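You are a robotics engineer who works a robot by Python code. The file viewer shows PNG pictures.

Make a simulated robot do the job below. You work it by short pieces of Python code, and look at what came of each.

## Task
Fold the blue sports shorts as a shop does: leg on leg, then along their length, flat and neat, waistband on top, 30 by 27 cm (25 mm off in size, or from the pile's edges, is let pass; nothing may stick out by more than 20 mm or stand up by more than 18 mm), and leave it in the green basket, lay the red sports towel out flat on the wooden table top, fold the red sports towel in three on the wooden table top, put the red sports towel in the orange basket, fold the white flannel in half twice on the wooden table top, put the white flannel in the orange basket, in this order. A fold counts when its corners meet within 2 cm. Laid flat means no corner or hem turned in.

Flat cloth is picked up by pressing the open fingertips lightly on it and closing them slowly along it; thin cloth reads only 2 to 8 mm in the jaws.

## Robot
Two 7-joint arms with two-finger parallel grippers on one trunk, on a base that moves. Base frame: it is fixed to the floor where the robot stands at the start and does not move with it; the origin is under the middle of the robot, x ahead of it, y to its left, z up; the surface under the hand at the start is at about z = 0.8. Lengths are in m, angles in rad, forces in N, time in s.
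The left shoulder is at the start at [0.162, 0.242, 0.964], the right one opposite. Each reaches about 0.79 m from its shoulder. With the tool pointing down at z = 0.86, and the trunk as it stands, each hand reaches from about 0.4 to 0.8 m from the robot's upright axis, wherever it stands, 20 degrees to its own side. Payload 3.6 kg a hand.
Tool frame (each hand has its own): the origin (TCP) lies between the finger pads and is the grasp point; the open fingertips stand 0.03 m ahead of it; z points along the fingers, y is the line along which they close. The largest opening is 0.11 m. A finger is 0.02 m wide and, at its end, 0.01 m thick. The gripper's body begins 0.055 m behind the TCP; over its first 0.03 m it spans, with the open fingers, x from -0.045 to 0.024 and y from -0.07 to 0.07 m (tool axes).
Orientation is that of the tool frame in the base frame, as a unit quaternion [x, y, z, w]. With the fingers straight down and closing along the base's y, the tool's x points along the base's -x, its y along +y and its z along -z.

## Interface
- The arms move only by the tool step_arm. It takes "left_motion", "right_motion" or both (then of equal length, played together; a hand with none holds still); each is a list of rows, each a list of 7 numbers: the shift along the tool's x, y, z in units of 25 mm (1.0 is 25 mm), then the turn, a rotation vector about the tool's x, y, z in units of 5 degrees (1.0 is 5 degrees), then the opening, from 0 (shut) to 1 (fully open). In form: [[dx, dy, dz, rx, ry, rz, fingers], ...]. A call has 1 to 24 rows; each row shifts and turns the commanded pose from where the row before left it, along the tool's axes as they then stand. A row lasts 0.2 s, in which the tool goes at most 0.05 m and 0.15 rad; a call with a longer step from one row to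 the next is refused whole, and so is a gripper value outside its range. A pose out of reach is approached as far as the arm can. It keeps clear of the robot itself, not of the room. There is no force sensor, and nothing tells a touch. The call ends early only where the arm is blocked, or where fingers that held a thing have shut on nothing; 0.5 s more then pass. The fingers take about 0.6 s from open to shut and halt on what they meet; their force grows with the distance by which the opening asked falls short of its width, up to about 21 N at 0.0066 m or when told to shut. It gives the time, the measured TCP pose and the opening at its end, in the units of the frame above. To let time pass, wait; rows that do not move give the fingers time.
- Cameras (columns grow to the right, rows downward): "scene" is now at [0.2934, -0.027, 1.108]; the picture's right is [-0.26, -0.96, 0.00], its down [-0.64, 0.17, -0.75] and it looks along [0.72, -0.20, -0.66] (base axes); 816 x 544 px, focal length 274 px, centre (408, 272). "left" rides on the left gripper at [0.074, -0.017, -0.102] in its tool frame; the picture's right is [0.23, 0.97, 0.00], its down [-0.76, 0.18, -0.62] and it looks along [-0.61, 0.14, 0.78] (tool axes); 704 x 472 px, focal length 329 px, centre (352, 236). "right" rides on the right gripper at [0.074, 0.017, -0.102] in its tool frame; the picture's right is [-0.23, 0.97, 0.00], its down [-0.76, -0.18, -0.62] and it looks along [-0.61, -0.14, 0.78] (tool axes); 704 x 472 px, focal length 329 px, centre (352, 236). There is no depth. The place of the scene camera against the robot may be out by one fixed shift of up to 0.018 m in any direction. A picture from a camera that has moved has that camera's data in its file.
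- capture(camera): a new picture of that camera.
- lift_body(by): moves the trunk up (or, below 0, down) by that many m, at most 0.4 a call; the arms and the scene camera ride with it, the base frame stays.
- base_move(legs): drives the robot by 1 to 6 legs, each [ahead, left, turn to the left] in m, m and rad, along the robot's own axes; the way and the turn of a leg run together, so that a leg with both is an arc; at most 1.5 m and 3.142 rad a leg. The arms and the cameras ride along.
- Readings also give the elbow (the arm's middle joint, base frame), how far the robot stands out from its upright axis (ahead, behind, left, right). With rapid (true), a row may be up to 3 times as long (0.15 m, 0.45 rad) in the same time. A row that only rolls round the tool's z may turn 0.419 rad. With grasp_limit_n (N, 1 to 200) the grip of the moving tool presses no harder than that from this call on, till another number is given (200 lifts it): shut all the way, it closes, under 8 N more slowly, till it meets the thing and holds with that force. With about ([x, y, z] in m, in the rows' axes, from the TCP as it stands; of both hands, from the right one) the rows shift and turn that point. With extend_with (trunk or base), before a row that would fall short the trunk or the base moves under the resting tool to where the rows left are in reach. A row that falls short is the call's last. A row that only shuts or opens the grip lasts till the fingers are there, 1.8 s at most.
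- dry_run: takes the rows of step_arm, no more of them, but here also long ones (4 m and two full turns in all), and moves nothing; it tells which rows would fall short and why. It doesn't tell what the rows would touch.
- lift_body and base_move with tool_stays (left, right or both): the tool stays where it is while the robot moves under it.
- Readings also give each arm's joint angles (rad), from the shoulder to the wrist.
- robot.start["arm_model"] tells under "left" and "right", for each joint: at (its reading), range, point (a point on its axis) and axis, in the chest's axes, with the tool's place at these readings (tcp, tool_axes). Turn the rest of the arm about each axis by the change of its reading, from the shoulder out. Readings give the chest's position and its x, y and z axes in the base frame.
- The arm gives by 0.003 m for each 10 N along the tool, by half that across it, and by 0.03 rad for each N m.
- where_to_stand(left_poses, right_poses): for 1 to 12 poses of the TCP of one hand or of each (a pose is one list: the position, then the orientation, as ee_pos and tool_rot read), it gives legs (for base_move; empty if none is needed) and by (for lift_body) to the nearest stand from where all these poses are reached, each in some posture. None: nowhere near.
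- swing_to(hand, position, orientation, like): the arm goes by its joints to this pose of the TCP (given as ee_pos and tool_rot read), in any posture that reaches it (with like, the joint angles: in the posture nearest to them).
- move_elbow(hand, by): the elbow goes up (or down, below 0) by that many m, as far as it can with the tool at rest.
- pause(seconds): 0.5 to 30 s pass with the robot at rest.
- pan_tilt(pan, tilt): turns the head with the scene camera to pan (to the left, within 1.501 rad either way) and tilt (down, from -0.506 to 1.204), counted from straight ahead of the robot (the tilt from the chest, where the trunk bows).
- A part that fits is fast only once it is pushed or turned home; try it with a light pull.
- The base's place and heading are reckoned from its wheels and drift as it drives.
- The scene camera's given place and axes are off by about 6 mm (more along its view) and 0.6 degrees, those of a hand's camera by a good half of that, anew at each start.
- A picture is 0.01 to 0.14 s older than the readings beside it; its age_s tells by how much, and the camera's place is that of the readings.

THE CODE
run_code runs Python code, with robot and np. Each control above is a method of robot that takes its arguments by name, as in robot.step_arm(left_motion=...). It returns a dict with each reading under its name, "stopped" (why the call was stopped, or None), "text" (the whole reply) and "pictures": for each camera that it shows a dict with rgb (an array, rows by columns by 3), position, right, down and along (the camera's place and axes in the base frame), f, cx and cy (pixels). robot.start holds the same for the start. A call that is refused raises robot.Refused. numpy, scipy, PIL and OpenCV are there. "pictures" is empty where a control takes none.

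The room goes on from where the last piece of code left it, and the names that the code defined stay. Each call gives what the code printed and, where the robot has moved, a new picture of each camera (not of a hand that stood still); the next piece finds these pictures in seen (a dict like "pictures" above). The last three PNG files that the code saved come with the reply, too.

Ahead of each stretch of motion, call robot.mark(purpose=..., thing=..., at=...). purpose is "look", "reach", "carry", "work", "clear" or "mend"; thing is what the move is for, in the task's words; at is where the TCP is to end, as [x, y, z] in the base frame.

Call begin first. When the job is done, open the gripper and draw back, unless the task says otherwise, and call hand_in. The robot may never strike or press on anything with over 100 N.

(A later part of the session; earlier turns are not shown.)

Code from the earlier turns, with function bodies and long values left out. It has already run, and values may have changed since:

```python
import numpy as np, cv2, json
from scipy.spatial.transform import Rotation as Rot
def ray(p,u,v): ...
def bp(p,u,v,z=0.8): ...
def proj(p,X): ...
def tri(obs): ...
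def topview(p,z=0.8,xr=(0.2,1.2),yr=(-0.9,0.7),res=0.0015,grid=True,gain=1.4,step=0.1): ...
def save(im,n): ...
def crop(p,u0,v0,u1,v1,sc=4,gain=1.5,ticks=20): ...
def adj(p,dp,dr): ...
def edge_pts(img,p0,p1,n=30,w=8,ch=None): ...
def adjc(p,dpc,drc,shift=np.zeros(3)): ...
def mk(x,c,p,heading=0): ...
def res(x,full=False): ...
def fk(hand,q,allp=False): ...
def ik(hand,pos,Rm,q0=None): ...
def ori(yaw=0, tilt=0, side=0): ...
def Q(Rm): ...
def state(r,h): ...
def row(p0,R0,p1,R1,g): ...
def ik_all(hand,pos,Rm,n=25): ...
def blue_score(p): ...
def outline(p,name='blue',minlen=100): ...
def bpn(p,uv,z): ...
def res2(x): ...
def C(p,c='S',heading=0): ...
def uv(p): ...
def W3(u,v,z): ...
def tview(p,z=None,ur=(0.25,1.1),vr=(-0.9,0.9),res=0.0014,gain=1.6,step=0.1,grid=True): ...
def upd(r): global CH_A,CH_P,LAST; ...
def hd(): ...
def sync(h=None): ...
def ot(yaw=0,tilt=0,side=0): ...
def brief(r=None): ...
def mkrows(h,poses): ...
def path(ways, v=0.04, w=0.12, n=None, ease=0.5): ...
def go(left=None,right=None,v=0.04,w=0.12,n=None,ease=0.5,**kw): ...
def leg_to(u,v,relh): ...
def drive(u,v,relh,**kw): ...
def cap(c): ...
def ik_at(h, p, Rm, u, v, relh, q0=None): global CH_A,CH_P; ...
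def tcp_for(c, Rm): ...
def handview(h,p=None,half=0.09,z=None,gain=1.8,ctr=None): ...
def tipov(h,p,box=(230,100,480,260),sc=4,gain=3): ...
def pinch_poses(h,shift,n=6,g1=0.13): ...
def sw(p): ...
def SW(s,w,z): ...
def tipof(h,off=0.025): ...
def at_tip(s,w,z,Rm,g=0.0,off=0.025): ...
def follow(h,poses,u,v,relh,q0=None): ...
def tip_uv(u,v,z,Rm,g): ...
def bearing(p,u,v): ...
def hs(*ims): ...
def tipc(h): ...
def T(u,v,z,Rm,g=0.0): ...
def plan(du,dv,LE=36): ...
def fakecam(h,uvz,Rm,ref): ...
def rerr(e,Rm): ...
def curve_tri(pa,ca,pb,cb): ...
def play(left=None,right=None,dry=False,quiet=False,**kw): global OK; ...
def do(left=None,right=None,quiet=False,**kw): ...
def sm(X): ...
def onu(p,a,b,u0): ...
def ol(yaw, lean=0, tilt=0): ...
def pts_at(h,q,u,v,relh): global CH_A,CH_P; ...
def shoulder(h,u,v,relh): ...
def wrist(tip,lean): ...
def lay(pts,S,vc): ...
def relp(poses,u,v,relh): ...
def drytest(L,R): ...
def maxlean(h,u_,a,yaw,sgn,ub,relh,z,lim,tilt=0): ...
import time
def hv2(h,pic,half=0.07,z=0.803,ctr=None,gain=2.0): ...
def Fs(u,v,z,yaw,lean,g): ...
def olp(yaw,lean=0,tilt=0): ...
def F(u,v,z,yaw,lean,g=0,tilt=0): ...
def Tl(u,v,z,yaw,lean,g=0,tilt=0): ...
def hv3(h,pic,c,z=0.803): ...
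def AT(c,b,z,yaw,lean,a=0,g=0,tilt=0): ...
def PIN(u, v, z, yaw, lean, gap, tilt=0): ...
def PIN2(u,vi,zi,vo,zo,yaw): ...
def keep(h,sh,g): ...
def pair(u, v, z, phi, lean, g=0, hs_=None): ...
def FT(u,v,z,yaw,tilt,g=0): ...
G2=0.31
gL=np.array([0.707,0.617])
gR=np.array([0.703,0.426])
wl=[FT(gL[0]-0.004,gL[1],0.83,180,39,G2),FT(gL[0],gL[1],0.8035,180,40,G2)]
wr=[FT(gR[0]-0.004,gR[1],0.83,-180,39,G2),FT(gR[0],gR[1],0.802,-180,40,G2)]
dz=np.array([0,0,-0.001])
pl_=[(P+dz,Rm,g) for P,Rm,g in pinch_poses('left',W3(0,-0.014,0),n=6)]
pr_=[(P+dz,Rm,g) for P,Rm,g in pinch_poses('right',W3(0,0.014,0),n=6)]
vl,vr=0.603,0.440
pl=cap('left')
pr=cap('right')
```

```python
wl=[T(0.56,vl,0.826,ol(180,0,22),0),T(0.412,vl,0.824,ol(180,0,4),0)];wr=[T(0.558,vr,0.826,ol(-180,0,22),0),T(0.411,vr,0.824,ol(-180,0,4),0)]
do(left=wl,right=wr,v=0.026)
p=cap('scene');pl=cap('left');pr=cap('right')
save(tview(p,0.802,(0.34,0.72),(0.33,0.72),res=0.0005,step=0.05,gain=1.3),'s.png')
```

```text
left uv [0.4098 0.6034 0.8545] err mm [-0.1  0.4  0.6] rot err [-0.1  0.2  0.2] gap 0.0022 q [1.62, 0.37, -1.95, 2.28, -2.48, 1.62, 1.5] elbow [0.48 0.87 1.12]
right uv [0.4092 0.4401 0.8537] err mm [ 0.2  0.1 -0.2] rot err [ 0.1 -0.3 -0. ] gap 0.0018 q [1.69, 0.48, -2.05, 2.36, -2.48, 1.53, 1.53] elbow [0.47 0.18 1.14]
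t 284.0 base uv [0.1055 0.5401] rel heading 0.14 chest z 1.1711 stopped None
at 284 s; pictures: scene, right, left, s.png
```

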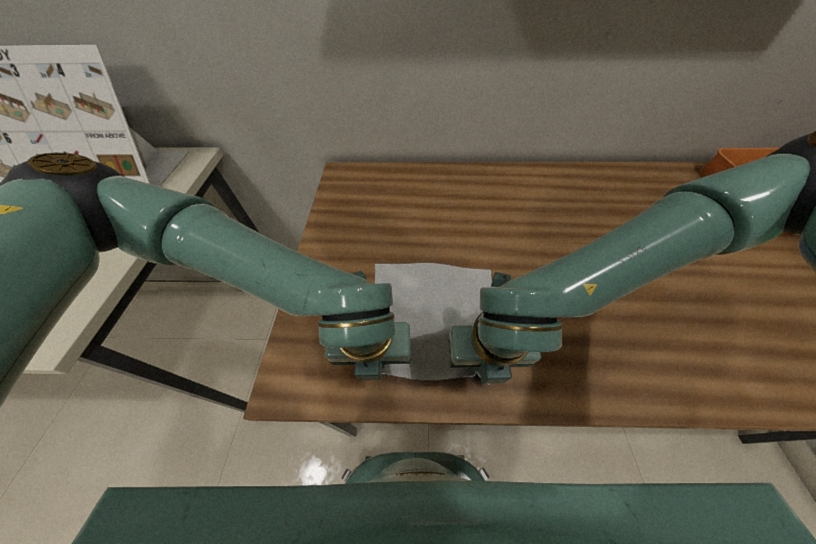

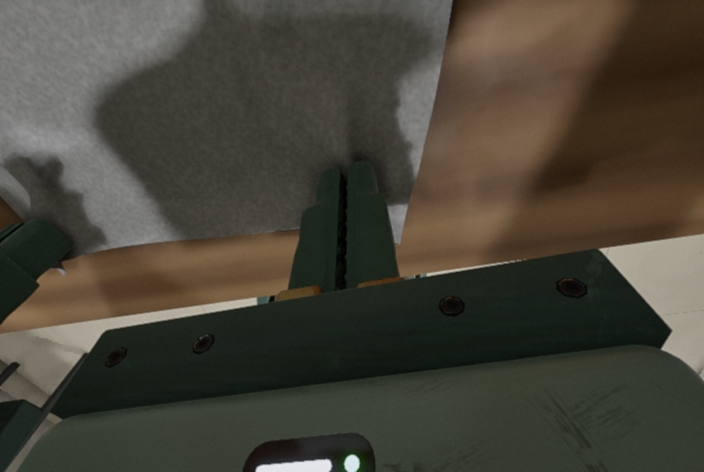

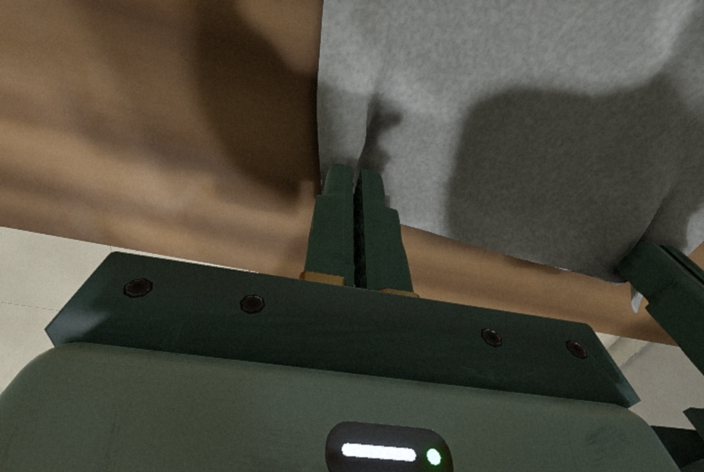

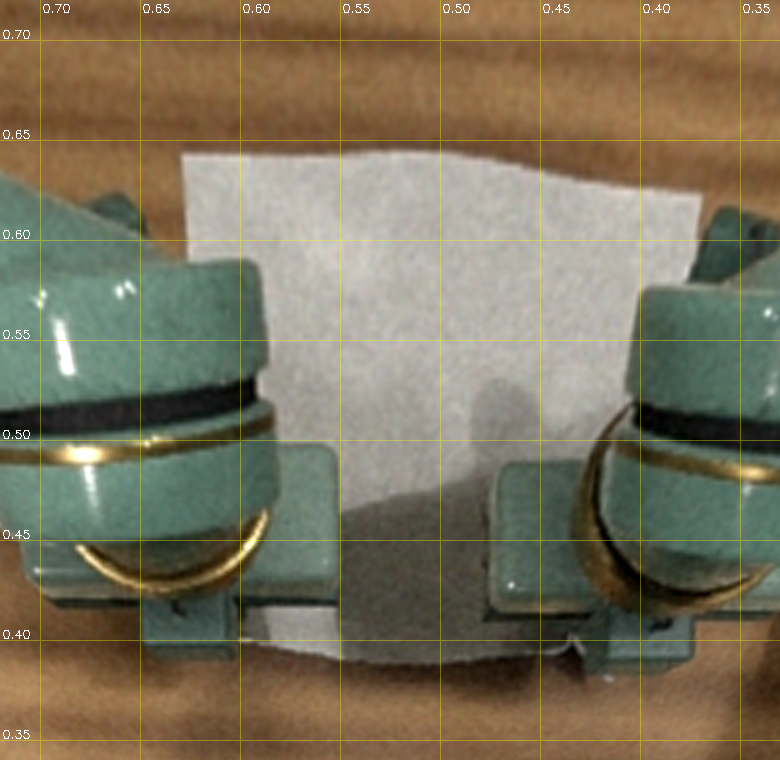

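```python
def Ty(u,v,z,yaw,tilt,dy,g=0): return T(u,v,z,Rot.from_euler('z',dy,degrees=True).as_matrix()@ol(yaw,0,tilt),g)
wl=[Ty(0.452,0.598,0.866,180,-8,-0.5),Ty(0.512,0.590,0.888,180,-20,-1.5),Ty(0.562,0.583,0.860,180,-28,-3),Ty(0.592,0.579,0.830,180,-32,-3.5)]
wr=[Ty(0.448,0.435,0.866,-180,-8,-0.5),Ty(0.503,0.427,0.888,-180,-20,-1.5),Ty(0.550,0.420,0.860,-180,-28,-3),Ty(0.579,0.416,0.830,-180,-32,-3.5)]
robot.mark(purpose='work',thing='white flannel',at=Ty(0.595,0.416,0.818,-180,-30,-3.5)[0].tolist())
print(drytest(wl+[Ty(0.612,0.578,0.818,180,-30,-3.5)],wr+[Ty(0.598,0.415,0.818,-180,-30,-3.5)]))
do(left=wl,right=wr,v=0.02)
p=cap('scene');pl=cap('left');pr=cap('right')
save(tview(p,0.803,(0.40,0.72),(0.33,0.68),res=0.0005,step=0.05,gain=1.3),'s.png')
save(hs(tview(pl,0.802,(0.48,0.68),(0.50,0.68),res=0.0003,step=0.02,gain=1.8),tview(pr,0.802,(0.48,0.68),(0.33,0.51),res=0.0003,step=0.02,gain=1.8)),'h.png')
```

```text
every row is in reach
left uv [0.6071 0.5788 0.8562] err mm [-0.8  0.7  0.8] rot err [0.2 0.1 0.2] gap 0.0022 q [1.59, -0.07, -1.98, 0.67, -1.7, 2.05, -0.06] elbow [0.49 0.73 1.11]
right uv [0.5947 0.4148 0.8552] err mm [-0.1 -0.2 -0.2] rot err [ 0.  -0.3  0.2] gap 0.0018 q [1.66, 0.27, -1.99, 1.07, -1.61, 1.87, 0.16] elbow [0.49 0.24 1.13]
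t 287.3 base uv [0.1055 0.5401] rel heading 0.14 chest z 1.1712 stopped None
at 287 s; pictures: scene, right, left, s.png, h.png
```

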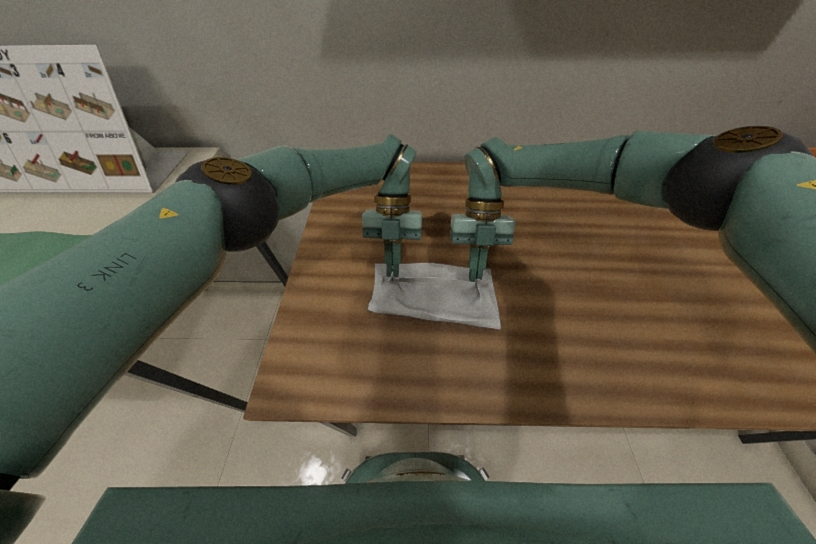

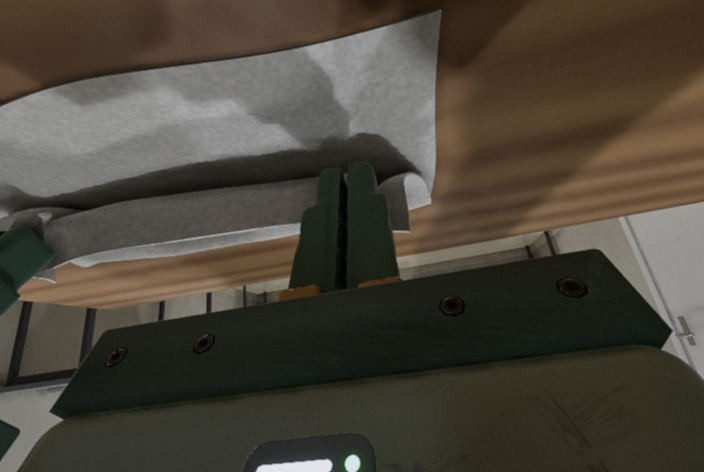

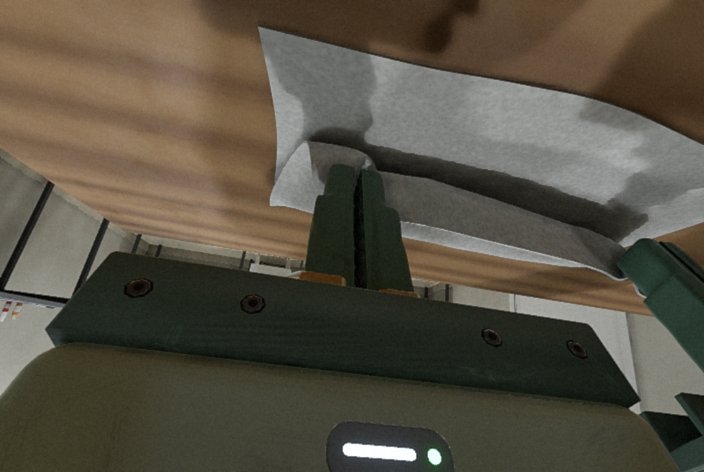

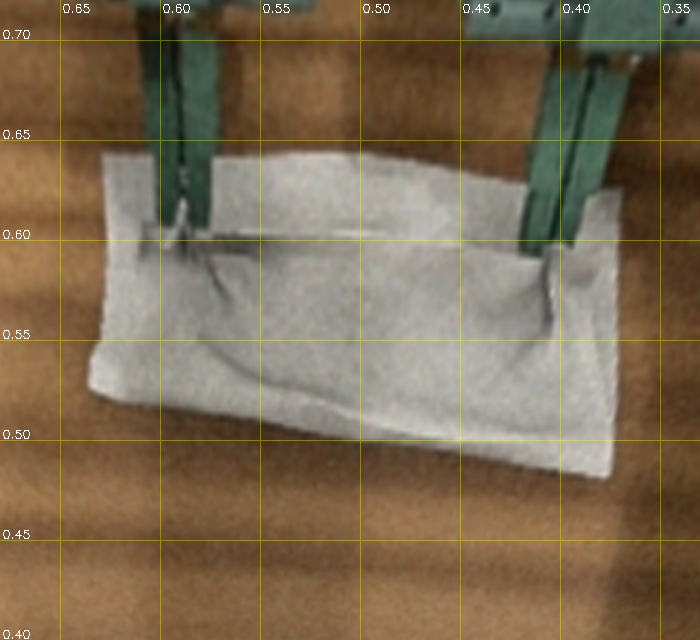

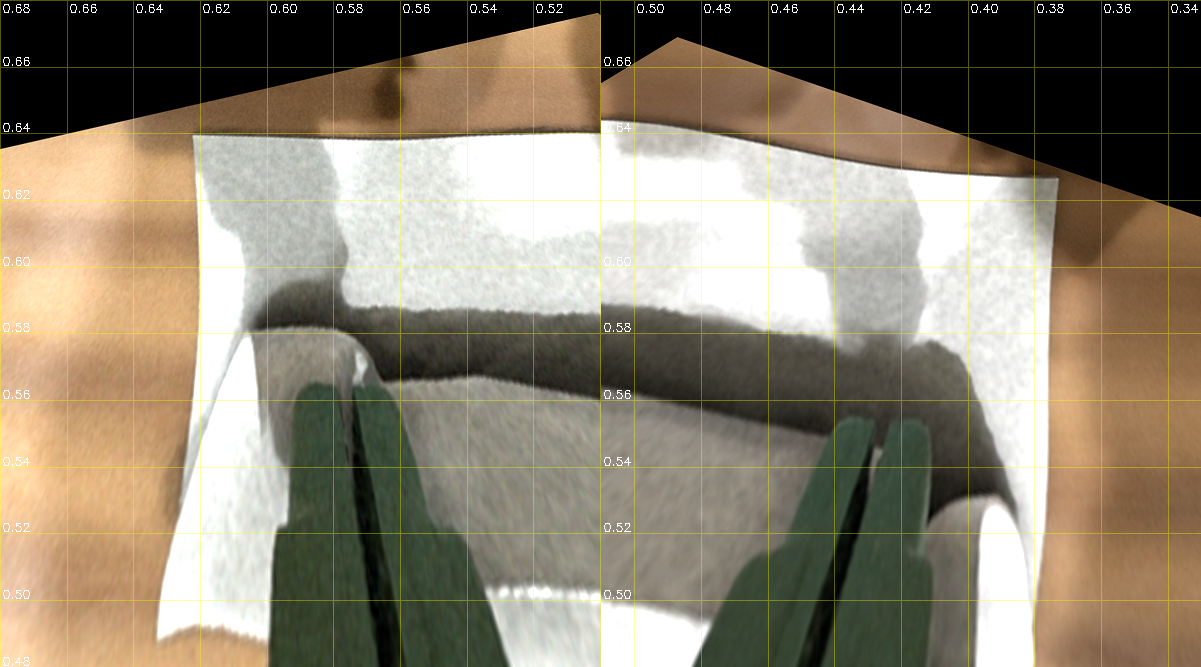

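```python
save(hs(crop(p,355,255,515,340,5,1.3,ticks=10)),'s.png')
save(hs(crop(pl,250,110,400,230,4,1.6),crop(pr,310,130,460,250,4,1.6)),'h.png')
X,e=tri([(p,368.5,309),(pl,270,204)]);print('crease L',uv(X).round(3),e)
X,e=tri([(p,500,327),(pr,431,204)]);print('crease R',uv(X).round(3),e)
X,e=tri([(p,375,264),(pl,259,27)]);print('far L',uv(X).round(3),e)
X,e=tri([(p,490,270),(pr,441,11)]);print('far R',uv(X).round(3),e)
```

```text
crease L [0.521 0.63  0.815] [array([1.4, 0.3]), array([-4.5, -0.1])]
crease R [0.485 0.379 0.806] [array([-1.2,  0.1]), array([3.1, 0.3])]
far L [0.641 0.625 0.804] [array([1.7, 0.4]), array([-11.9,  -1.7])]
far R [0.624 0.372 0.8  ] [array([-0.5,  0. ]), array([ 3.7, -0.1])]
at 287 s; pictures: s.png, h.png
```

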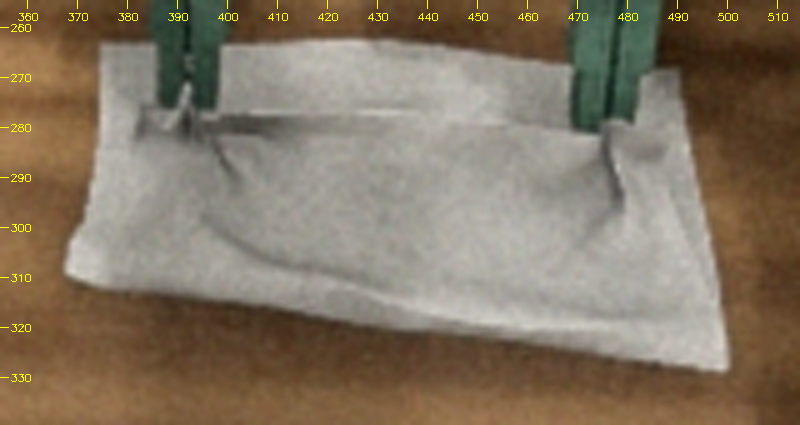

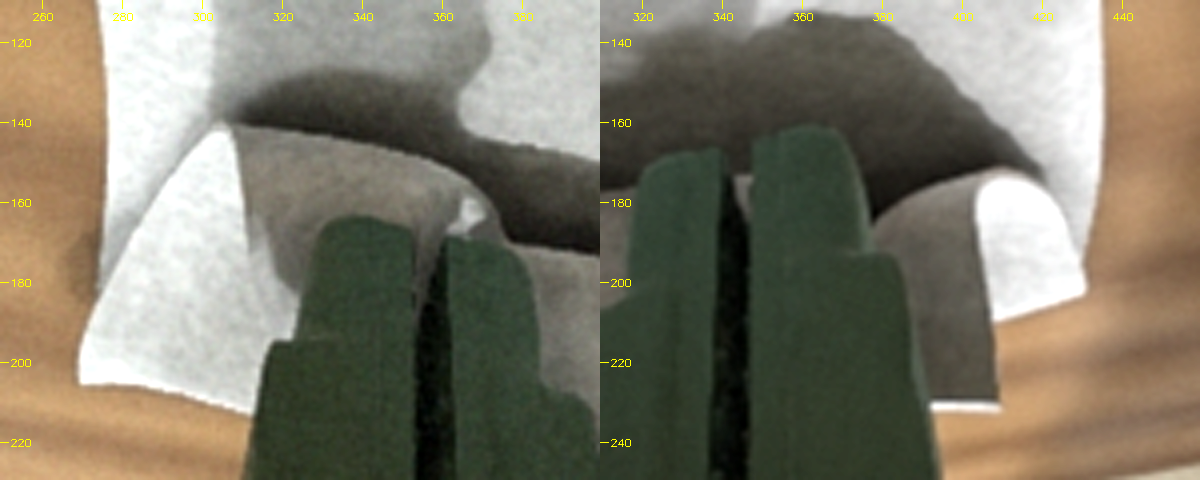

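```python
ims=[cap('scene')['rgb'].astype(float) for i in range(6)];pa=dict(p);pa['rgb']=np.mean(ims,0).astype(np.uint8)
def cc(pic,x0,y0,x1,y1,sc,lo,hi):
    q=dict(pic);q['rgb']=np.clip((pic['rgb'].astype(float)-lo)*255/(hi-lo),0,255).astype(np.uint8);return crop(q,x0,y0,x1,y1,sc,1.0,ticks=10)
save(hs(cc(pa,362,258,412,318,12,70,170),cc(pa,460,262,510,332,12,70,170)),'s.png')
save(hs(cc(pr,0,190,110,300,6,20,150),cc(pl,594,205,704,315,6,20,170)),'h.png')
```

```text
at 287 s; pictures: s.png, h.png
```

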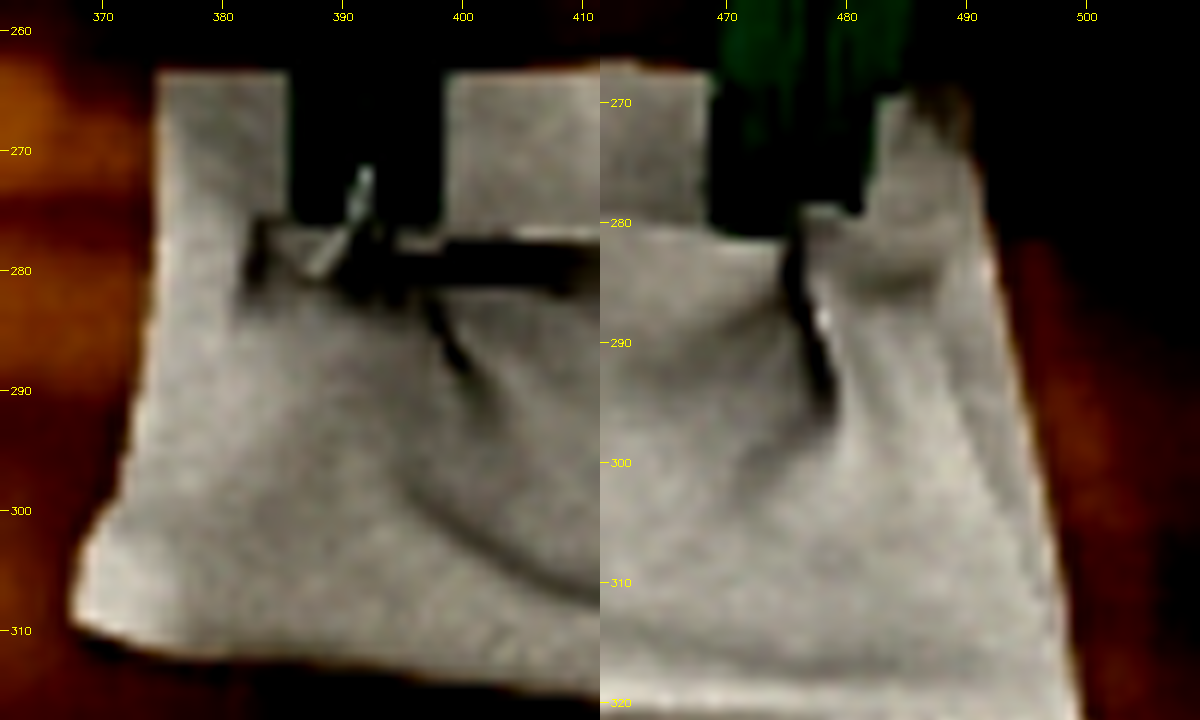

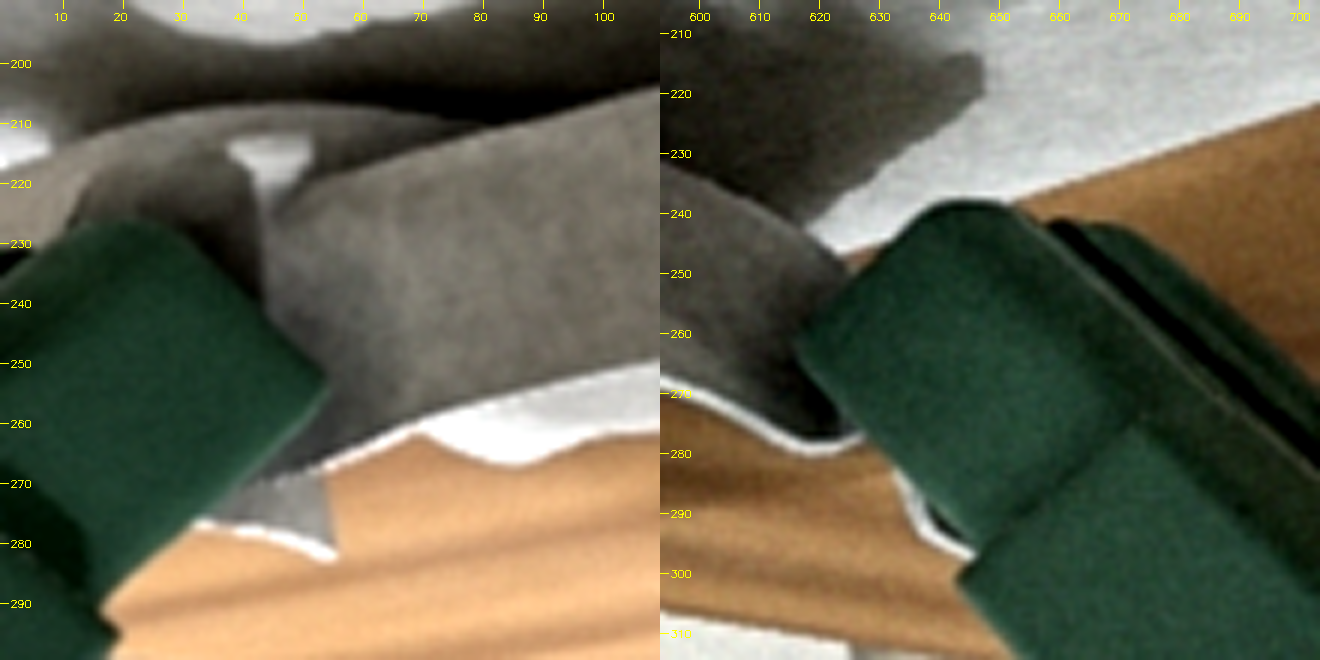

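```python
A,e=tri([(p,387,280.5),(pr,55,282)]);print('corner L',uv(A).round(3),e,proj(pl,A).round(0))
B,e=tri([(p,382.5,277),(pl,306,141)]);print('curl L',uv(B).round(3),e)
B,e=tri([(p,381.5,283),(pl,305,141)]);print('curl L b',uv(B).round(3),e)
A,e=tri([(p,488,279),(pr,409,211)]);print('corner R',uv(A).round(3),e,proj(pl,A).round(0))
B,e=tri([(p,487.5,286),(pr,408,172)]);print('curl R',uv(B).round(3),e)
```

```text
corner L [0.571 0.596 0.842] [array([0.1, 0.2]), array([-1. ,  0.4])] [312. 224.]
curl L [0.598 0.606 0.815] [array([1.2, 0.1]), array([-5.9, -0.5])]
curl L b [0.588 0.608 0.807] [array([1.4, 0.1]), array([-6. , -0.5])]
corner R [0.571 0.394 0.843] [array([-0.4,  0. ]), array([1.8, 0.2])] [677. 288.]
curl R [0.568 0.392 0.823] [array([-0.5,  0. ]), array([2.1, 0.1])]
at 287 s; pictures: none, as the robot has not moved
```

```python
wl=[Ty(0.592,0.579,0.829,180,-35,-3.5)];wr=[Ty(0.611,0.415,0.825,-180,-35,-3.5)]
do(left=wl,right=wr,v=0.01)
p=cap('scene');pl=cap('left');pr=cap('right')
save(crop(p,355,245,515,340,5,1.3,ticks=10),'s.png')
save(hs(crop(pl,240,0,440,240,3,1.6),crop(pr,280,0,480,240,3,1.6)),'h.png')
```

```text
left uv [0.608  0.5776 0.854 ] err mm [-1.2 -0.3  0.4] rot err [-0.2 -0.  -0.2] gap 0.0022 q [1.56, -0.15, -2.03, 0.49, -1.7, 2.16, -0.22] elbow [0.48 0.71 1.1 ]
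right uv [0.6285 0.4132 0.8493] err mm [ 0.4 -0.7 -0.3] rot err [0.  0.  0.1] gap 0.0018 q [1.6, 0.08, -2.08, 0.63, -1.6, 2.08, -0.18] elbow [0.49 0.3  1.11]
t 288.6 base uv [0.1055 0.5401] rel heading 0.14 chest z 1.1711 stopped None
at 289 s; pictures: scene, right, s.png, h.png
```

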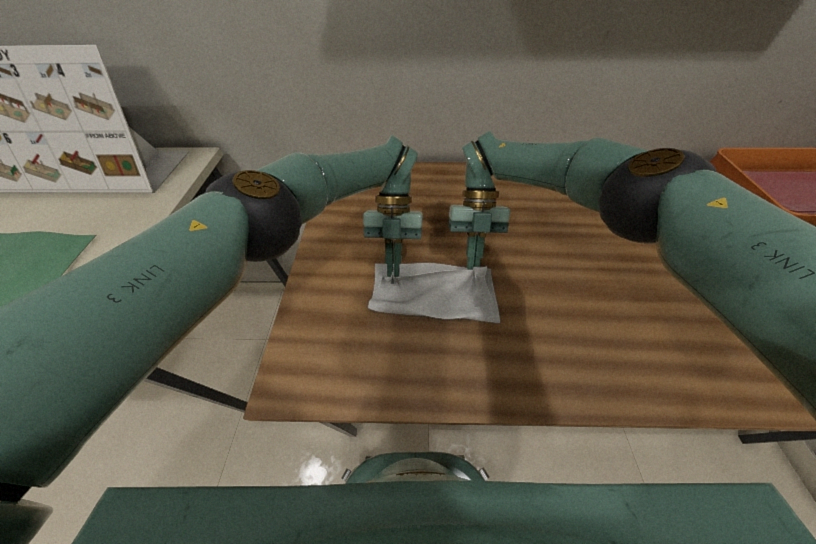

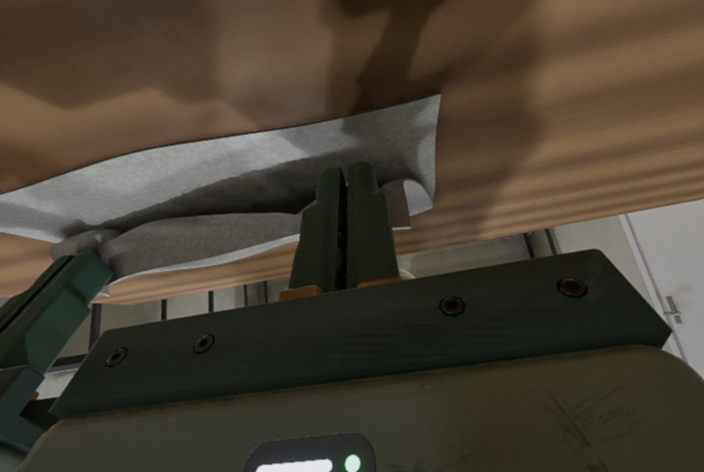

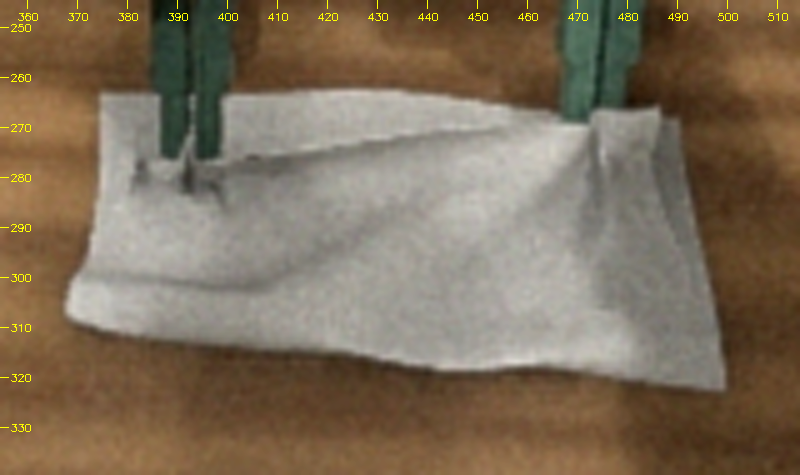

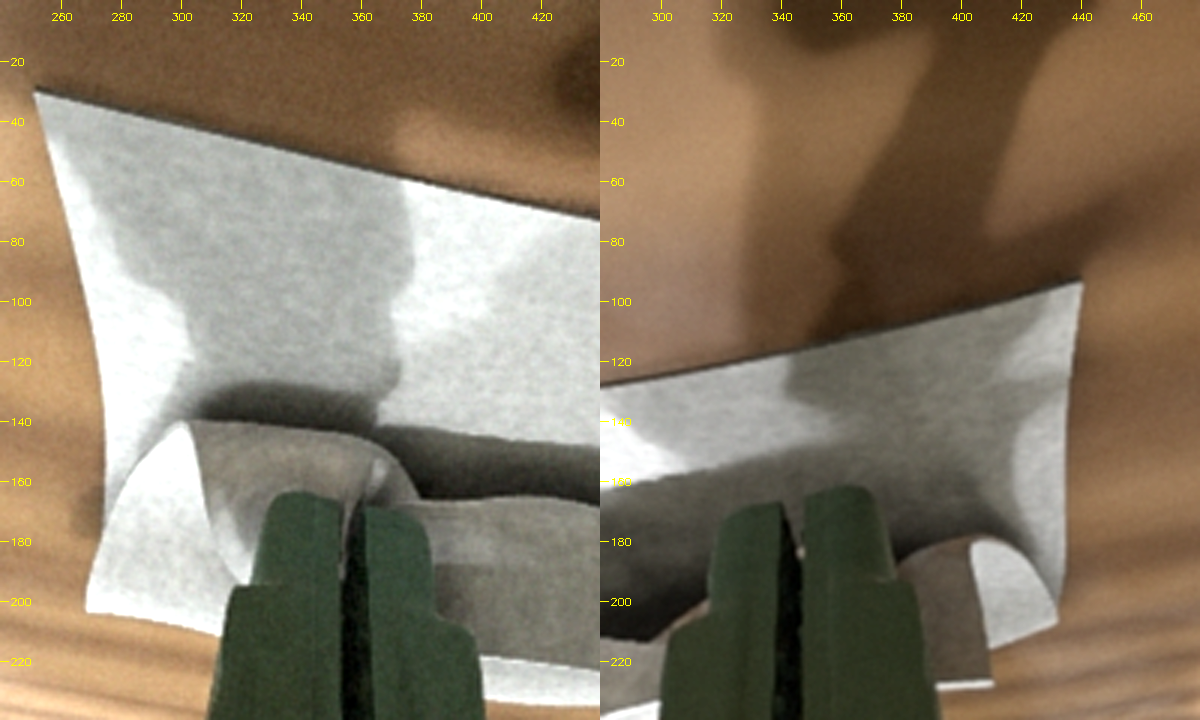

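```python
play(left=[Ty(0.592,0.579,0.829,180,-35,-3.5)],right=[Ty(0.615,0.415,0.824,-180,-34,-3.5)],quiet=True)
robot.mark(purpose='clear',thing='white flannel',at=Ty(0.625,0.415,0.90,-180,-10,-3.5)[0].tolist())
seq=[(0.0,0.001,-34,0.15),(0.002,0.003,-33,0.28),(0.006,0.012,-30,0.35),(0.012,0.03,-25,0.35),(0.016,0.05,-19,0.35),(0.018,0.066,-13,0.35),(0.018,0.075,-9,0.35)]
L=[Ty(0.592+du*1.3,0.579,0.829+dz,180,t,-3.5,g) for du,dz,t,g in seq];R=[Ty(0.615+du,0.415,0.824+dz,-180,t+1,-3.5,g) for du,dz,t,g in seq]
play(left=L,right=R,dry=True)
if OK: play(left=L,right=R)
time.sleep(2)
p=cap('scene');pl=cap('left');pr=cap('right')
save(crop(p,355,245,515,340,5,1.3,ticks=10),'s.png')
save(hs(tview(pl,0.804,(0.48,0.68),(0.50,0.68),res=0.0003,step=0.02,gain=1.8),tview(pr,0.804,(0.48,0.68),(0.33,0.51),res=0.0003,step=0.02,gain=1.8)),'h.png')
```

```text
left uv [0.6193 0.579  0.9347] err mm [-0.8  0.3  1.1] rot err [-0.2  0.1 -0.2] gap 0.038 q [1.8, 0.19, -1.83, 1.31, -1.83, 1.72, 0.48] elbow [0.49 0.81 1.18]
right uv [0.6374 0.4139 0.9294] err mm [ 0.2 -0.8  0.7] rot err [-0.  -0.3  0.2] gap 0.0388 q [1.86, 0.4, -1.93, 1.4, -1.77, 1.62, 0.5] elbow [0.48 0.2  1.19]
t 291.1 base uv [0.1055 0.5401] rel heading 0.14 chest z 1.1711 stopped None
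at 291 s; pictures: scene, right, left, s.png, h.png
```

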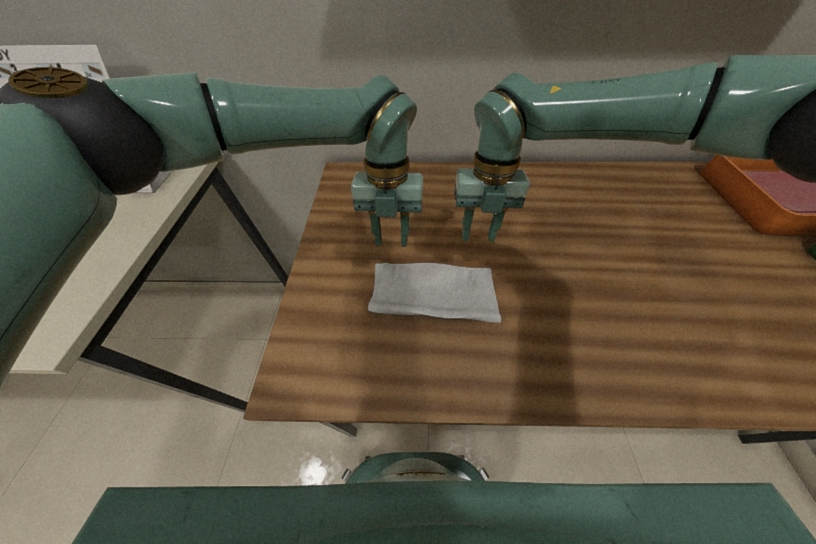

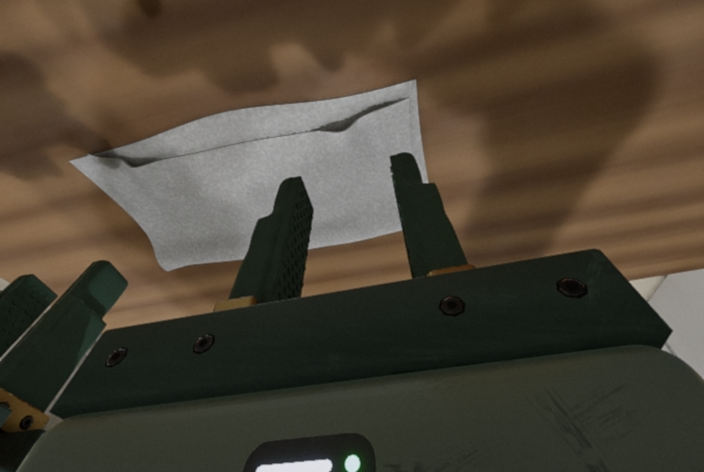

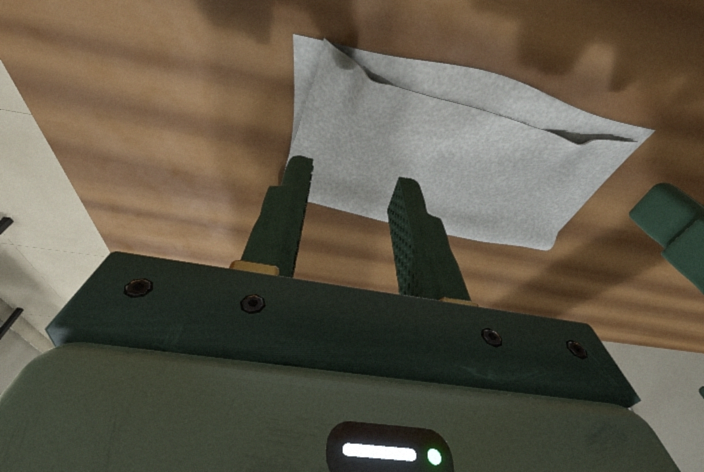

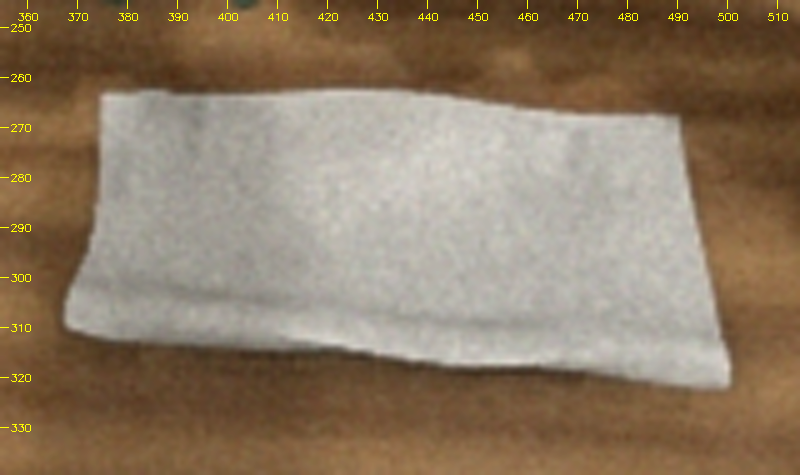

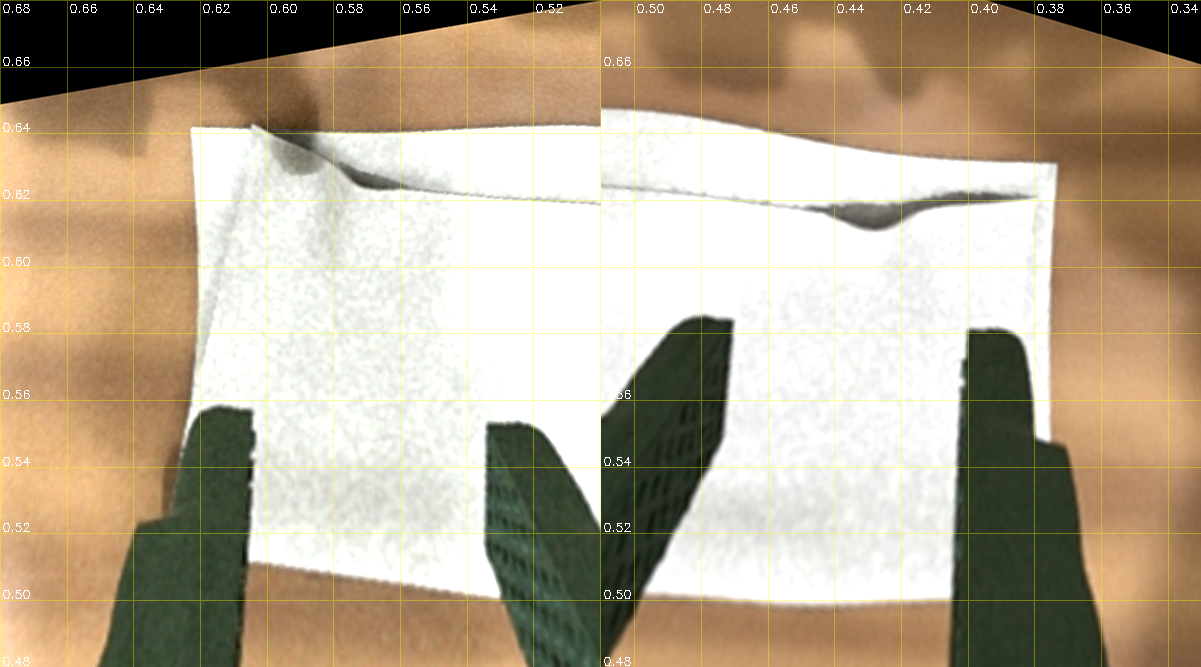

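```python
robot.mark(purpose='work',thing='white flannel',at=Ty(0.620,0.610,0.8065,180,0,-3.5)[0].tolist())
wl=[Ty(0.619,0.590,0.83,180,0,-3.5,0.0),Ty(0.619,0.591,0.8068,180,0,-3.5,0.0)]
wr=[Ty(0.608,0.396,0.83,-180,0,-3.5,0.0),Ty(0.606,0.395,0.8032,-180,0,-3.5,0.0)]
do(left=wl,right=wr,v=0.018)
pl=cap('left');pr=cap('right')
save(hs(crop(pl,240,60,460,260,3,1.6),crop(pr,240,60,460,260,3,1.6)),'h.png')
```

```text
left uv [0.6179 0.5912 0.8373] err mm [-1.1  0.2  0.5] rot err [-0.2  0.2  0.1] gap 0.0 q [1.63, 0.24, -1.88, 1.4, -2.03, 1.44, 0.7] elbow [0.49 0.83 1.13]
right uv [0.606  0.3946 0.8342] err mm [-0.  -0.4  1. ] rot err [0.2 0.1 0.1] gap 0.0 q [1.71, 0.5, -2.0, 1.61, -1.98, 1.33, 0.81] elbow [0.47 0.17 1.15]
t 292.8 base uv [0.1055 0.5401] rel heading 0.14 chest z 1.1709 stopped None
at 293 s; pictures: scene, right, left, h.png
```

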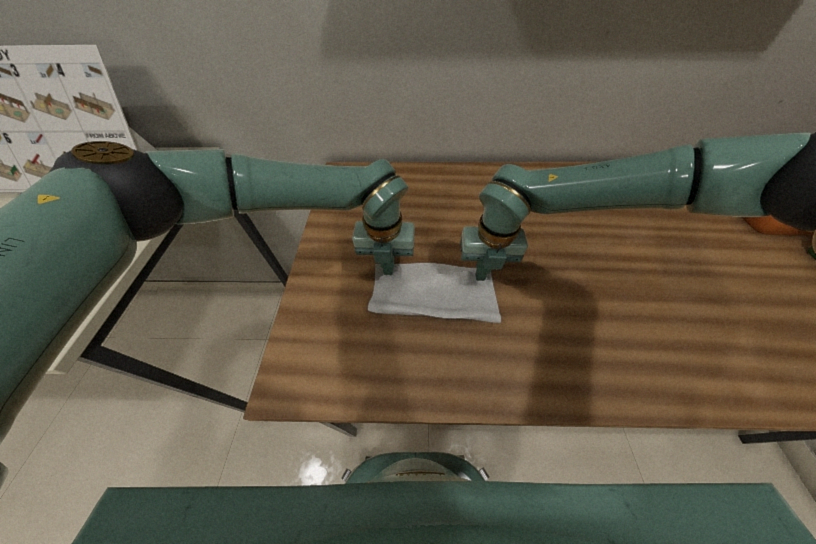

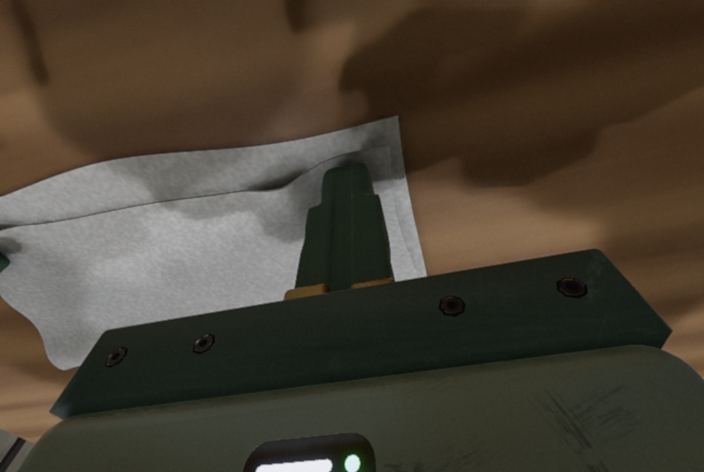

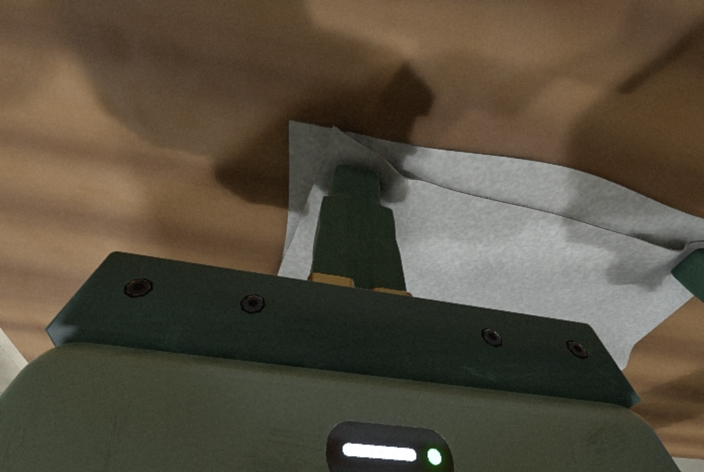

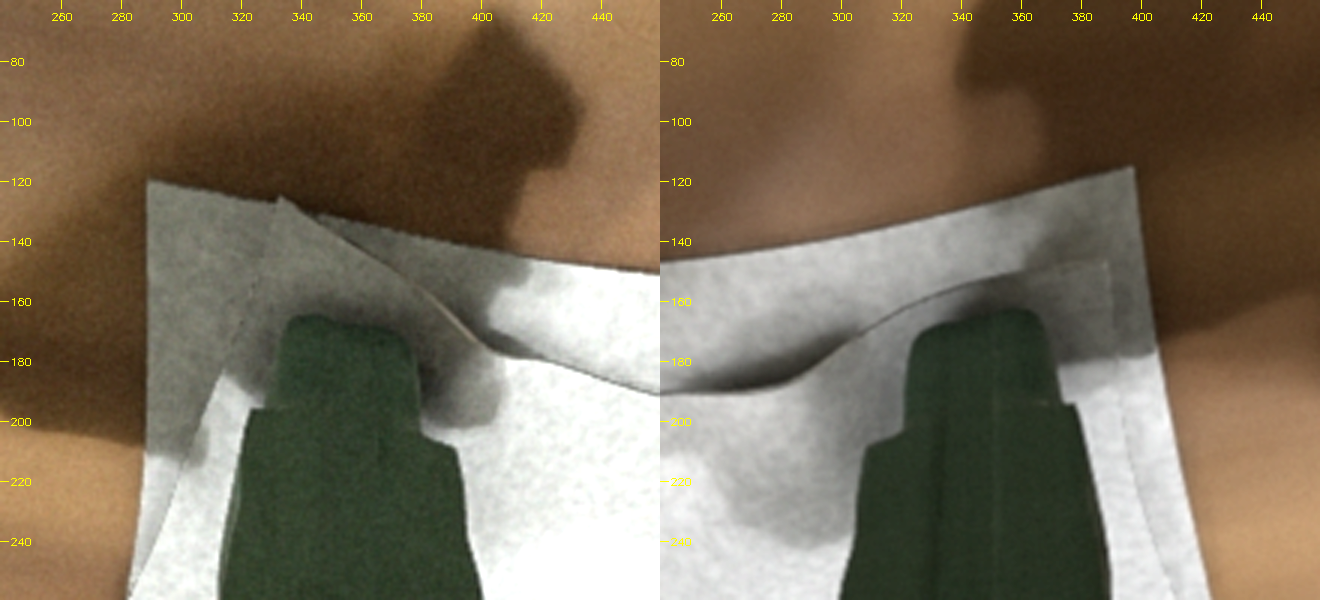

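```python
R0=Ty(0.606,0.395,0.8008,-180,0,-3.5,0.0)
play(left=[Ty(0.619,0.591,0.805,180,0,-3.5,0.0)]*2,right=[R0]*2)
zl=0.805
play(left=[Ty(0.619+0.0002*i,0.591+0.004*i,zl,180,0,-3.5,0.0) for i in range(1,5)],right=[R0]*4)
pl=cap('left');pr=cap('right')
save(hs(crop(pl,240,60,460,260,3,1.6),crop(pr,240,60,460,260,3,1.6)),'h.png')
```

```text
left uv [0.618  0.5912 0.8363] err mm [-1.   0.2  1.3] rot err [-0.2  0.2  0.1] gap 0.0 q [1.63, 0.24, -1.88, 1.4, -2.03, 1.44, 0.7] elbow [0.49 0.83 1.13]
right uv [0.6062 0.3947 0.8338] err mm [ 0.2 -0.3  3. ] rot err [ 0.2 -0.   0.1] gap 0.0 q [1.71, 0.5, -2.0, 1.61, -1.98, 1.33, 0.81] elbow [0.47 0.17 1.15]
t 293.3 base uv [0.1055 0.5401] rel heading 0.14 chest z 1.1711 stopped None
left uv [0.6187 0.6076 0.8365] err mm [-1.1  0.6  1.5] rot err [-0.2  0.2  0.1] gap 0.0 q [1.64, 0.29, -1.89, 1.43, -2.03, 1.44, 0.69] elbow [0.49 0.84 1.13]
right uv [0.6062 0.3947 0.8338] err mm [ 0.2 -0.3  3. ] rot err [ 0.2 -0.   0.1] gap 0.0 q [1.71, 0.5, -2.0, 1.61, -1.98, 1.33, 0.81] elbow [0.47 0.17 1.15]
t 294.5 base uv [0.1055 0.5401] rel heading 0.14 chest z 1.1709 stopped None
at 295 s; pictures: scene, left, h.png
```

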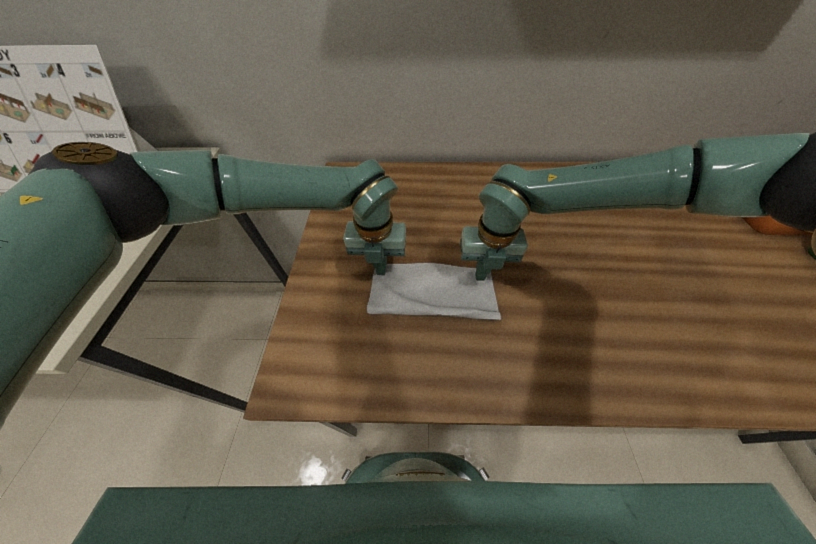

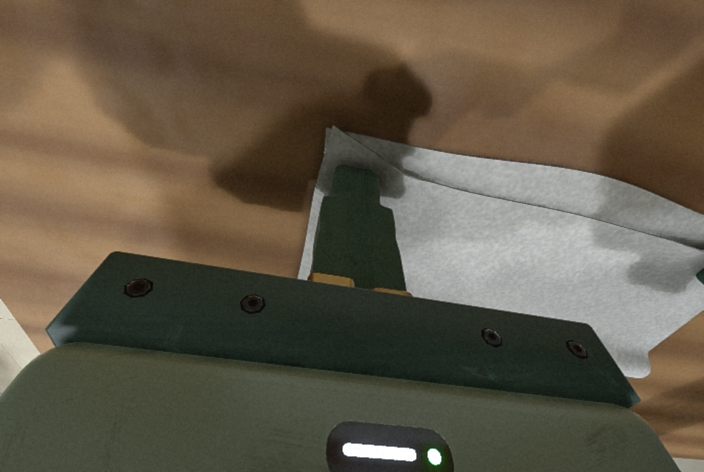

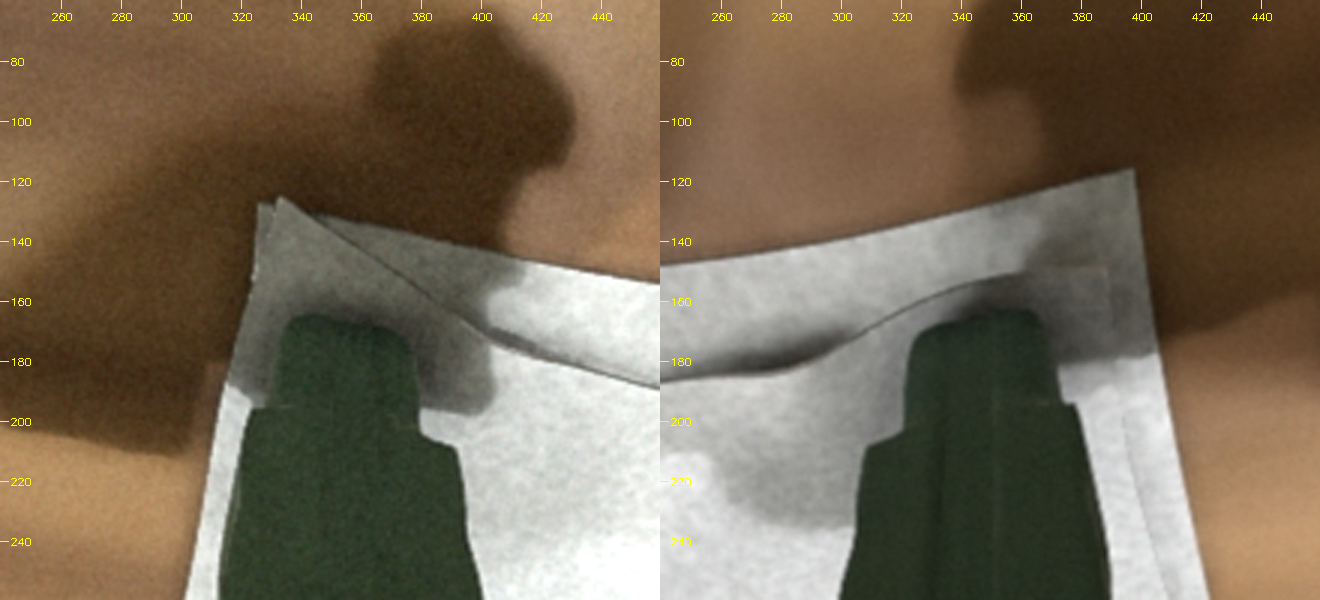

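```python
PSI=-3.5
ea=np.array([np.cos(np.radians(PSI)),np.sin(np.radians(PSI))]);eb=np.array([-ea[1],ea[0]])
B5=(0.12,0.395,0.0);G=0.36
g2=np.array([0.590,0.616])
preL=F(g2[0],g2[1]+0.01,0.87,90,-30,G)
pL=relp([preL],*B5)[0];pR=relp([T(0.52,0.16,0.93,ol(-180,8),0.36)],*B5)[0]
L=relp([F(g2[0],g2[1],0.803,90,-35,G),Tl(0.585,0.50,0.885,90,10),Tl(0.577,0.40,0.82,90,36)],*B5)
print(drytest([pL]+L,[pR]*4))
wl=[Ty(0.62,0.607,0.835,180,0,-3.5,0.1),pL];wr=[Ty(0.606,0.395,0.835,-180,0,-3.5,0.1),pR]
robot.mark(purpose='reach',thing='white flannel',at=F(g2[0],g2[1],0.803,90,-35,G)[0].tolist())
if do(left=wl,right=wr,v=0.03,w=0.14,quiet=True):
    drive(B5[0],B5[1]-0.004,0)
p=cap('scene');pl=cap('left')
save(tview(p,0.804,(0.44,0.70),(0.33,0.68),res=0.0004,step=0.02,gain=1.3),'s.png')
save(tview(pl,0.804,(0.48,0.68),(0.45,0.68),res=0.0003,step=0.02,gain=1.5),'h.png')
```

```text
every row is in reach
left uv [0.5909 0.6257 0.9021] err mm [0. 0. 0.] rot err [0. 0. 0.] gap 0.04 q [1.65, 1.06, -1.79, 1.79, -1.52, 1.17, -1.4] elbow [0.37 0.89 1.15]
right uv [0.5182 0.1493 0.9594] err mm [0. 0. 0.] rot err [0. 0. 0.] gap 0.04 q [2.03, 1.07, -1.99, 2.2, -1.91, 1.47, 0.66] elbow [ 0.36 -0.11  1.21]
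t 300.0 base uv [0.1171 0.3914] rel heading -0.26 chest z 1.1712 stopped None
at 300 s; pictures: scene, right, left, s.png, h.png
```

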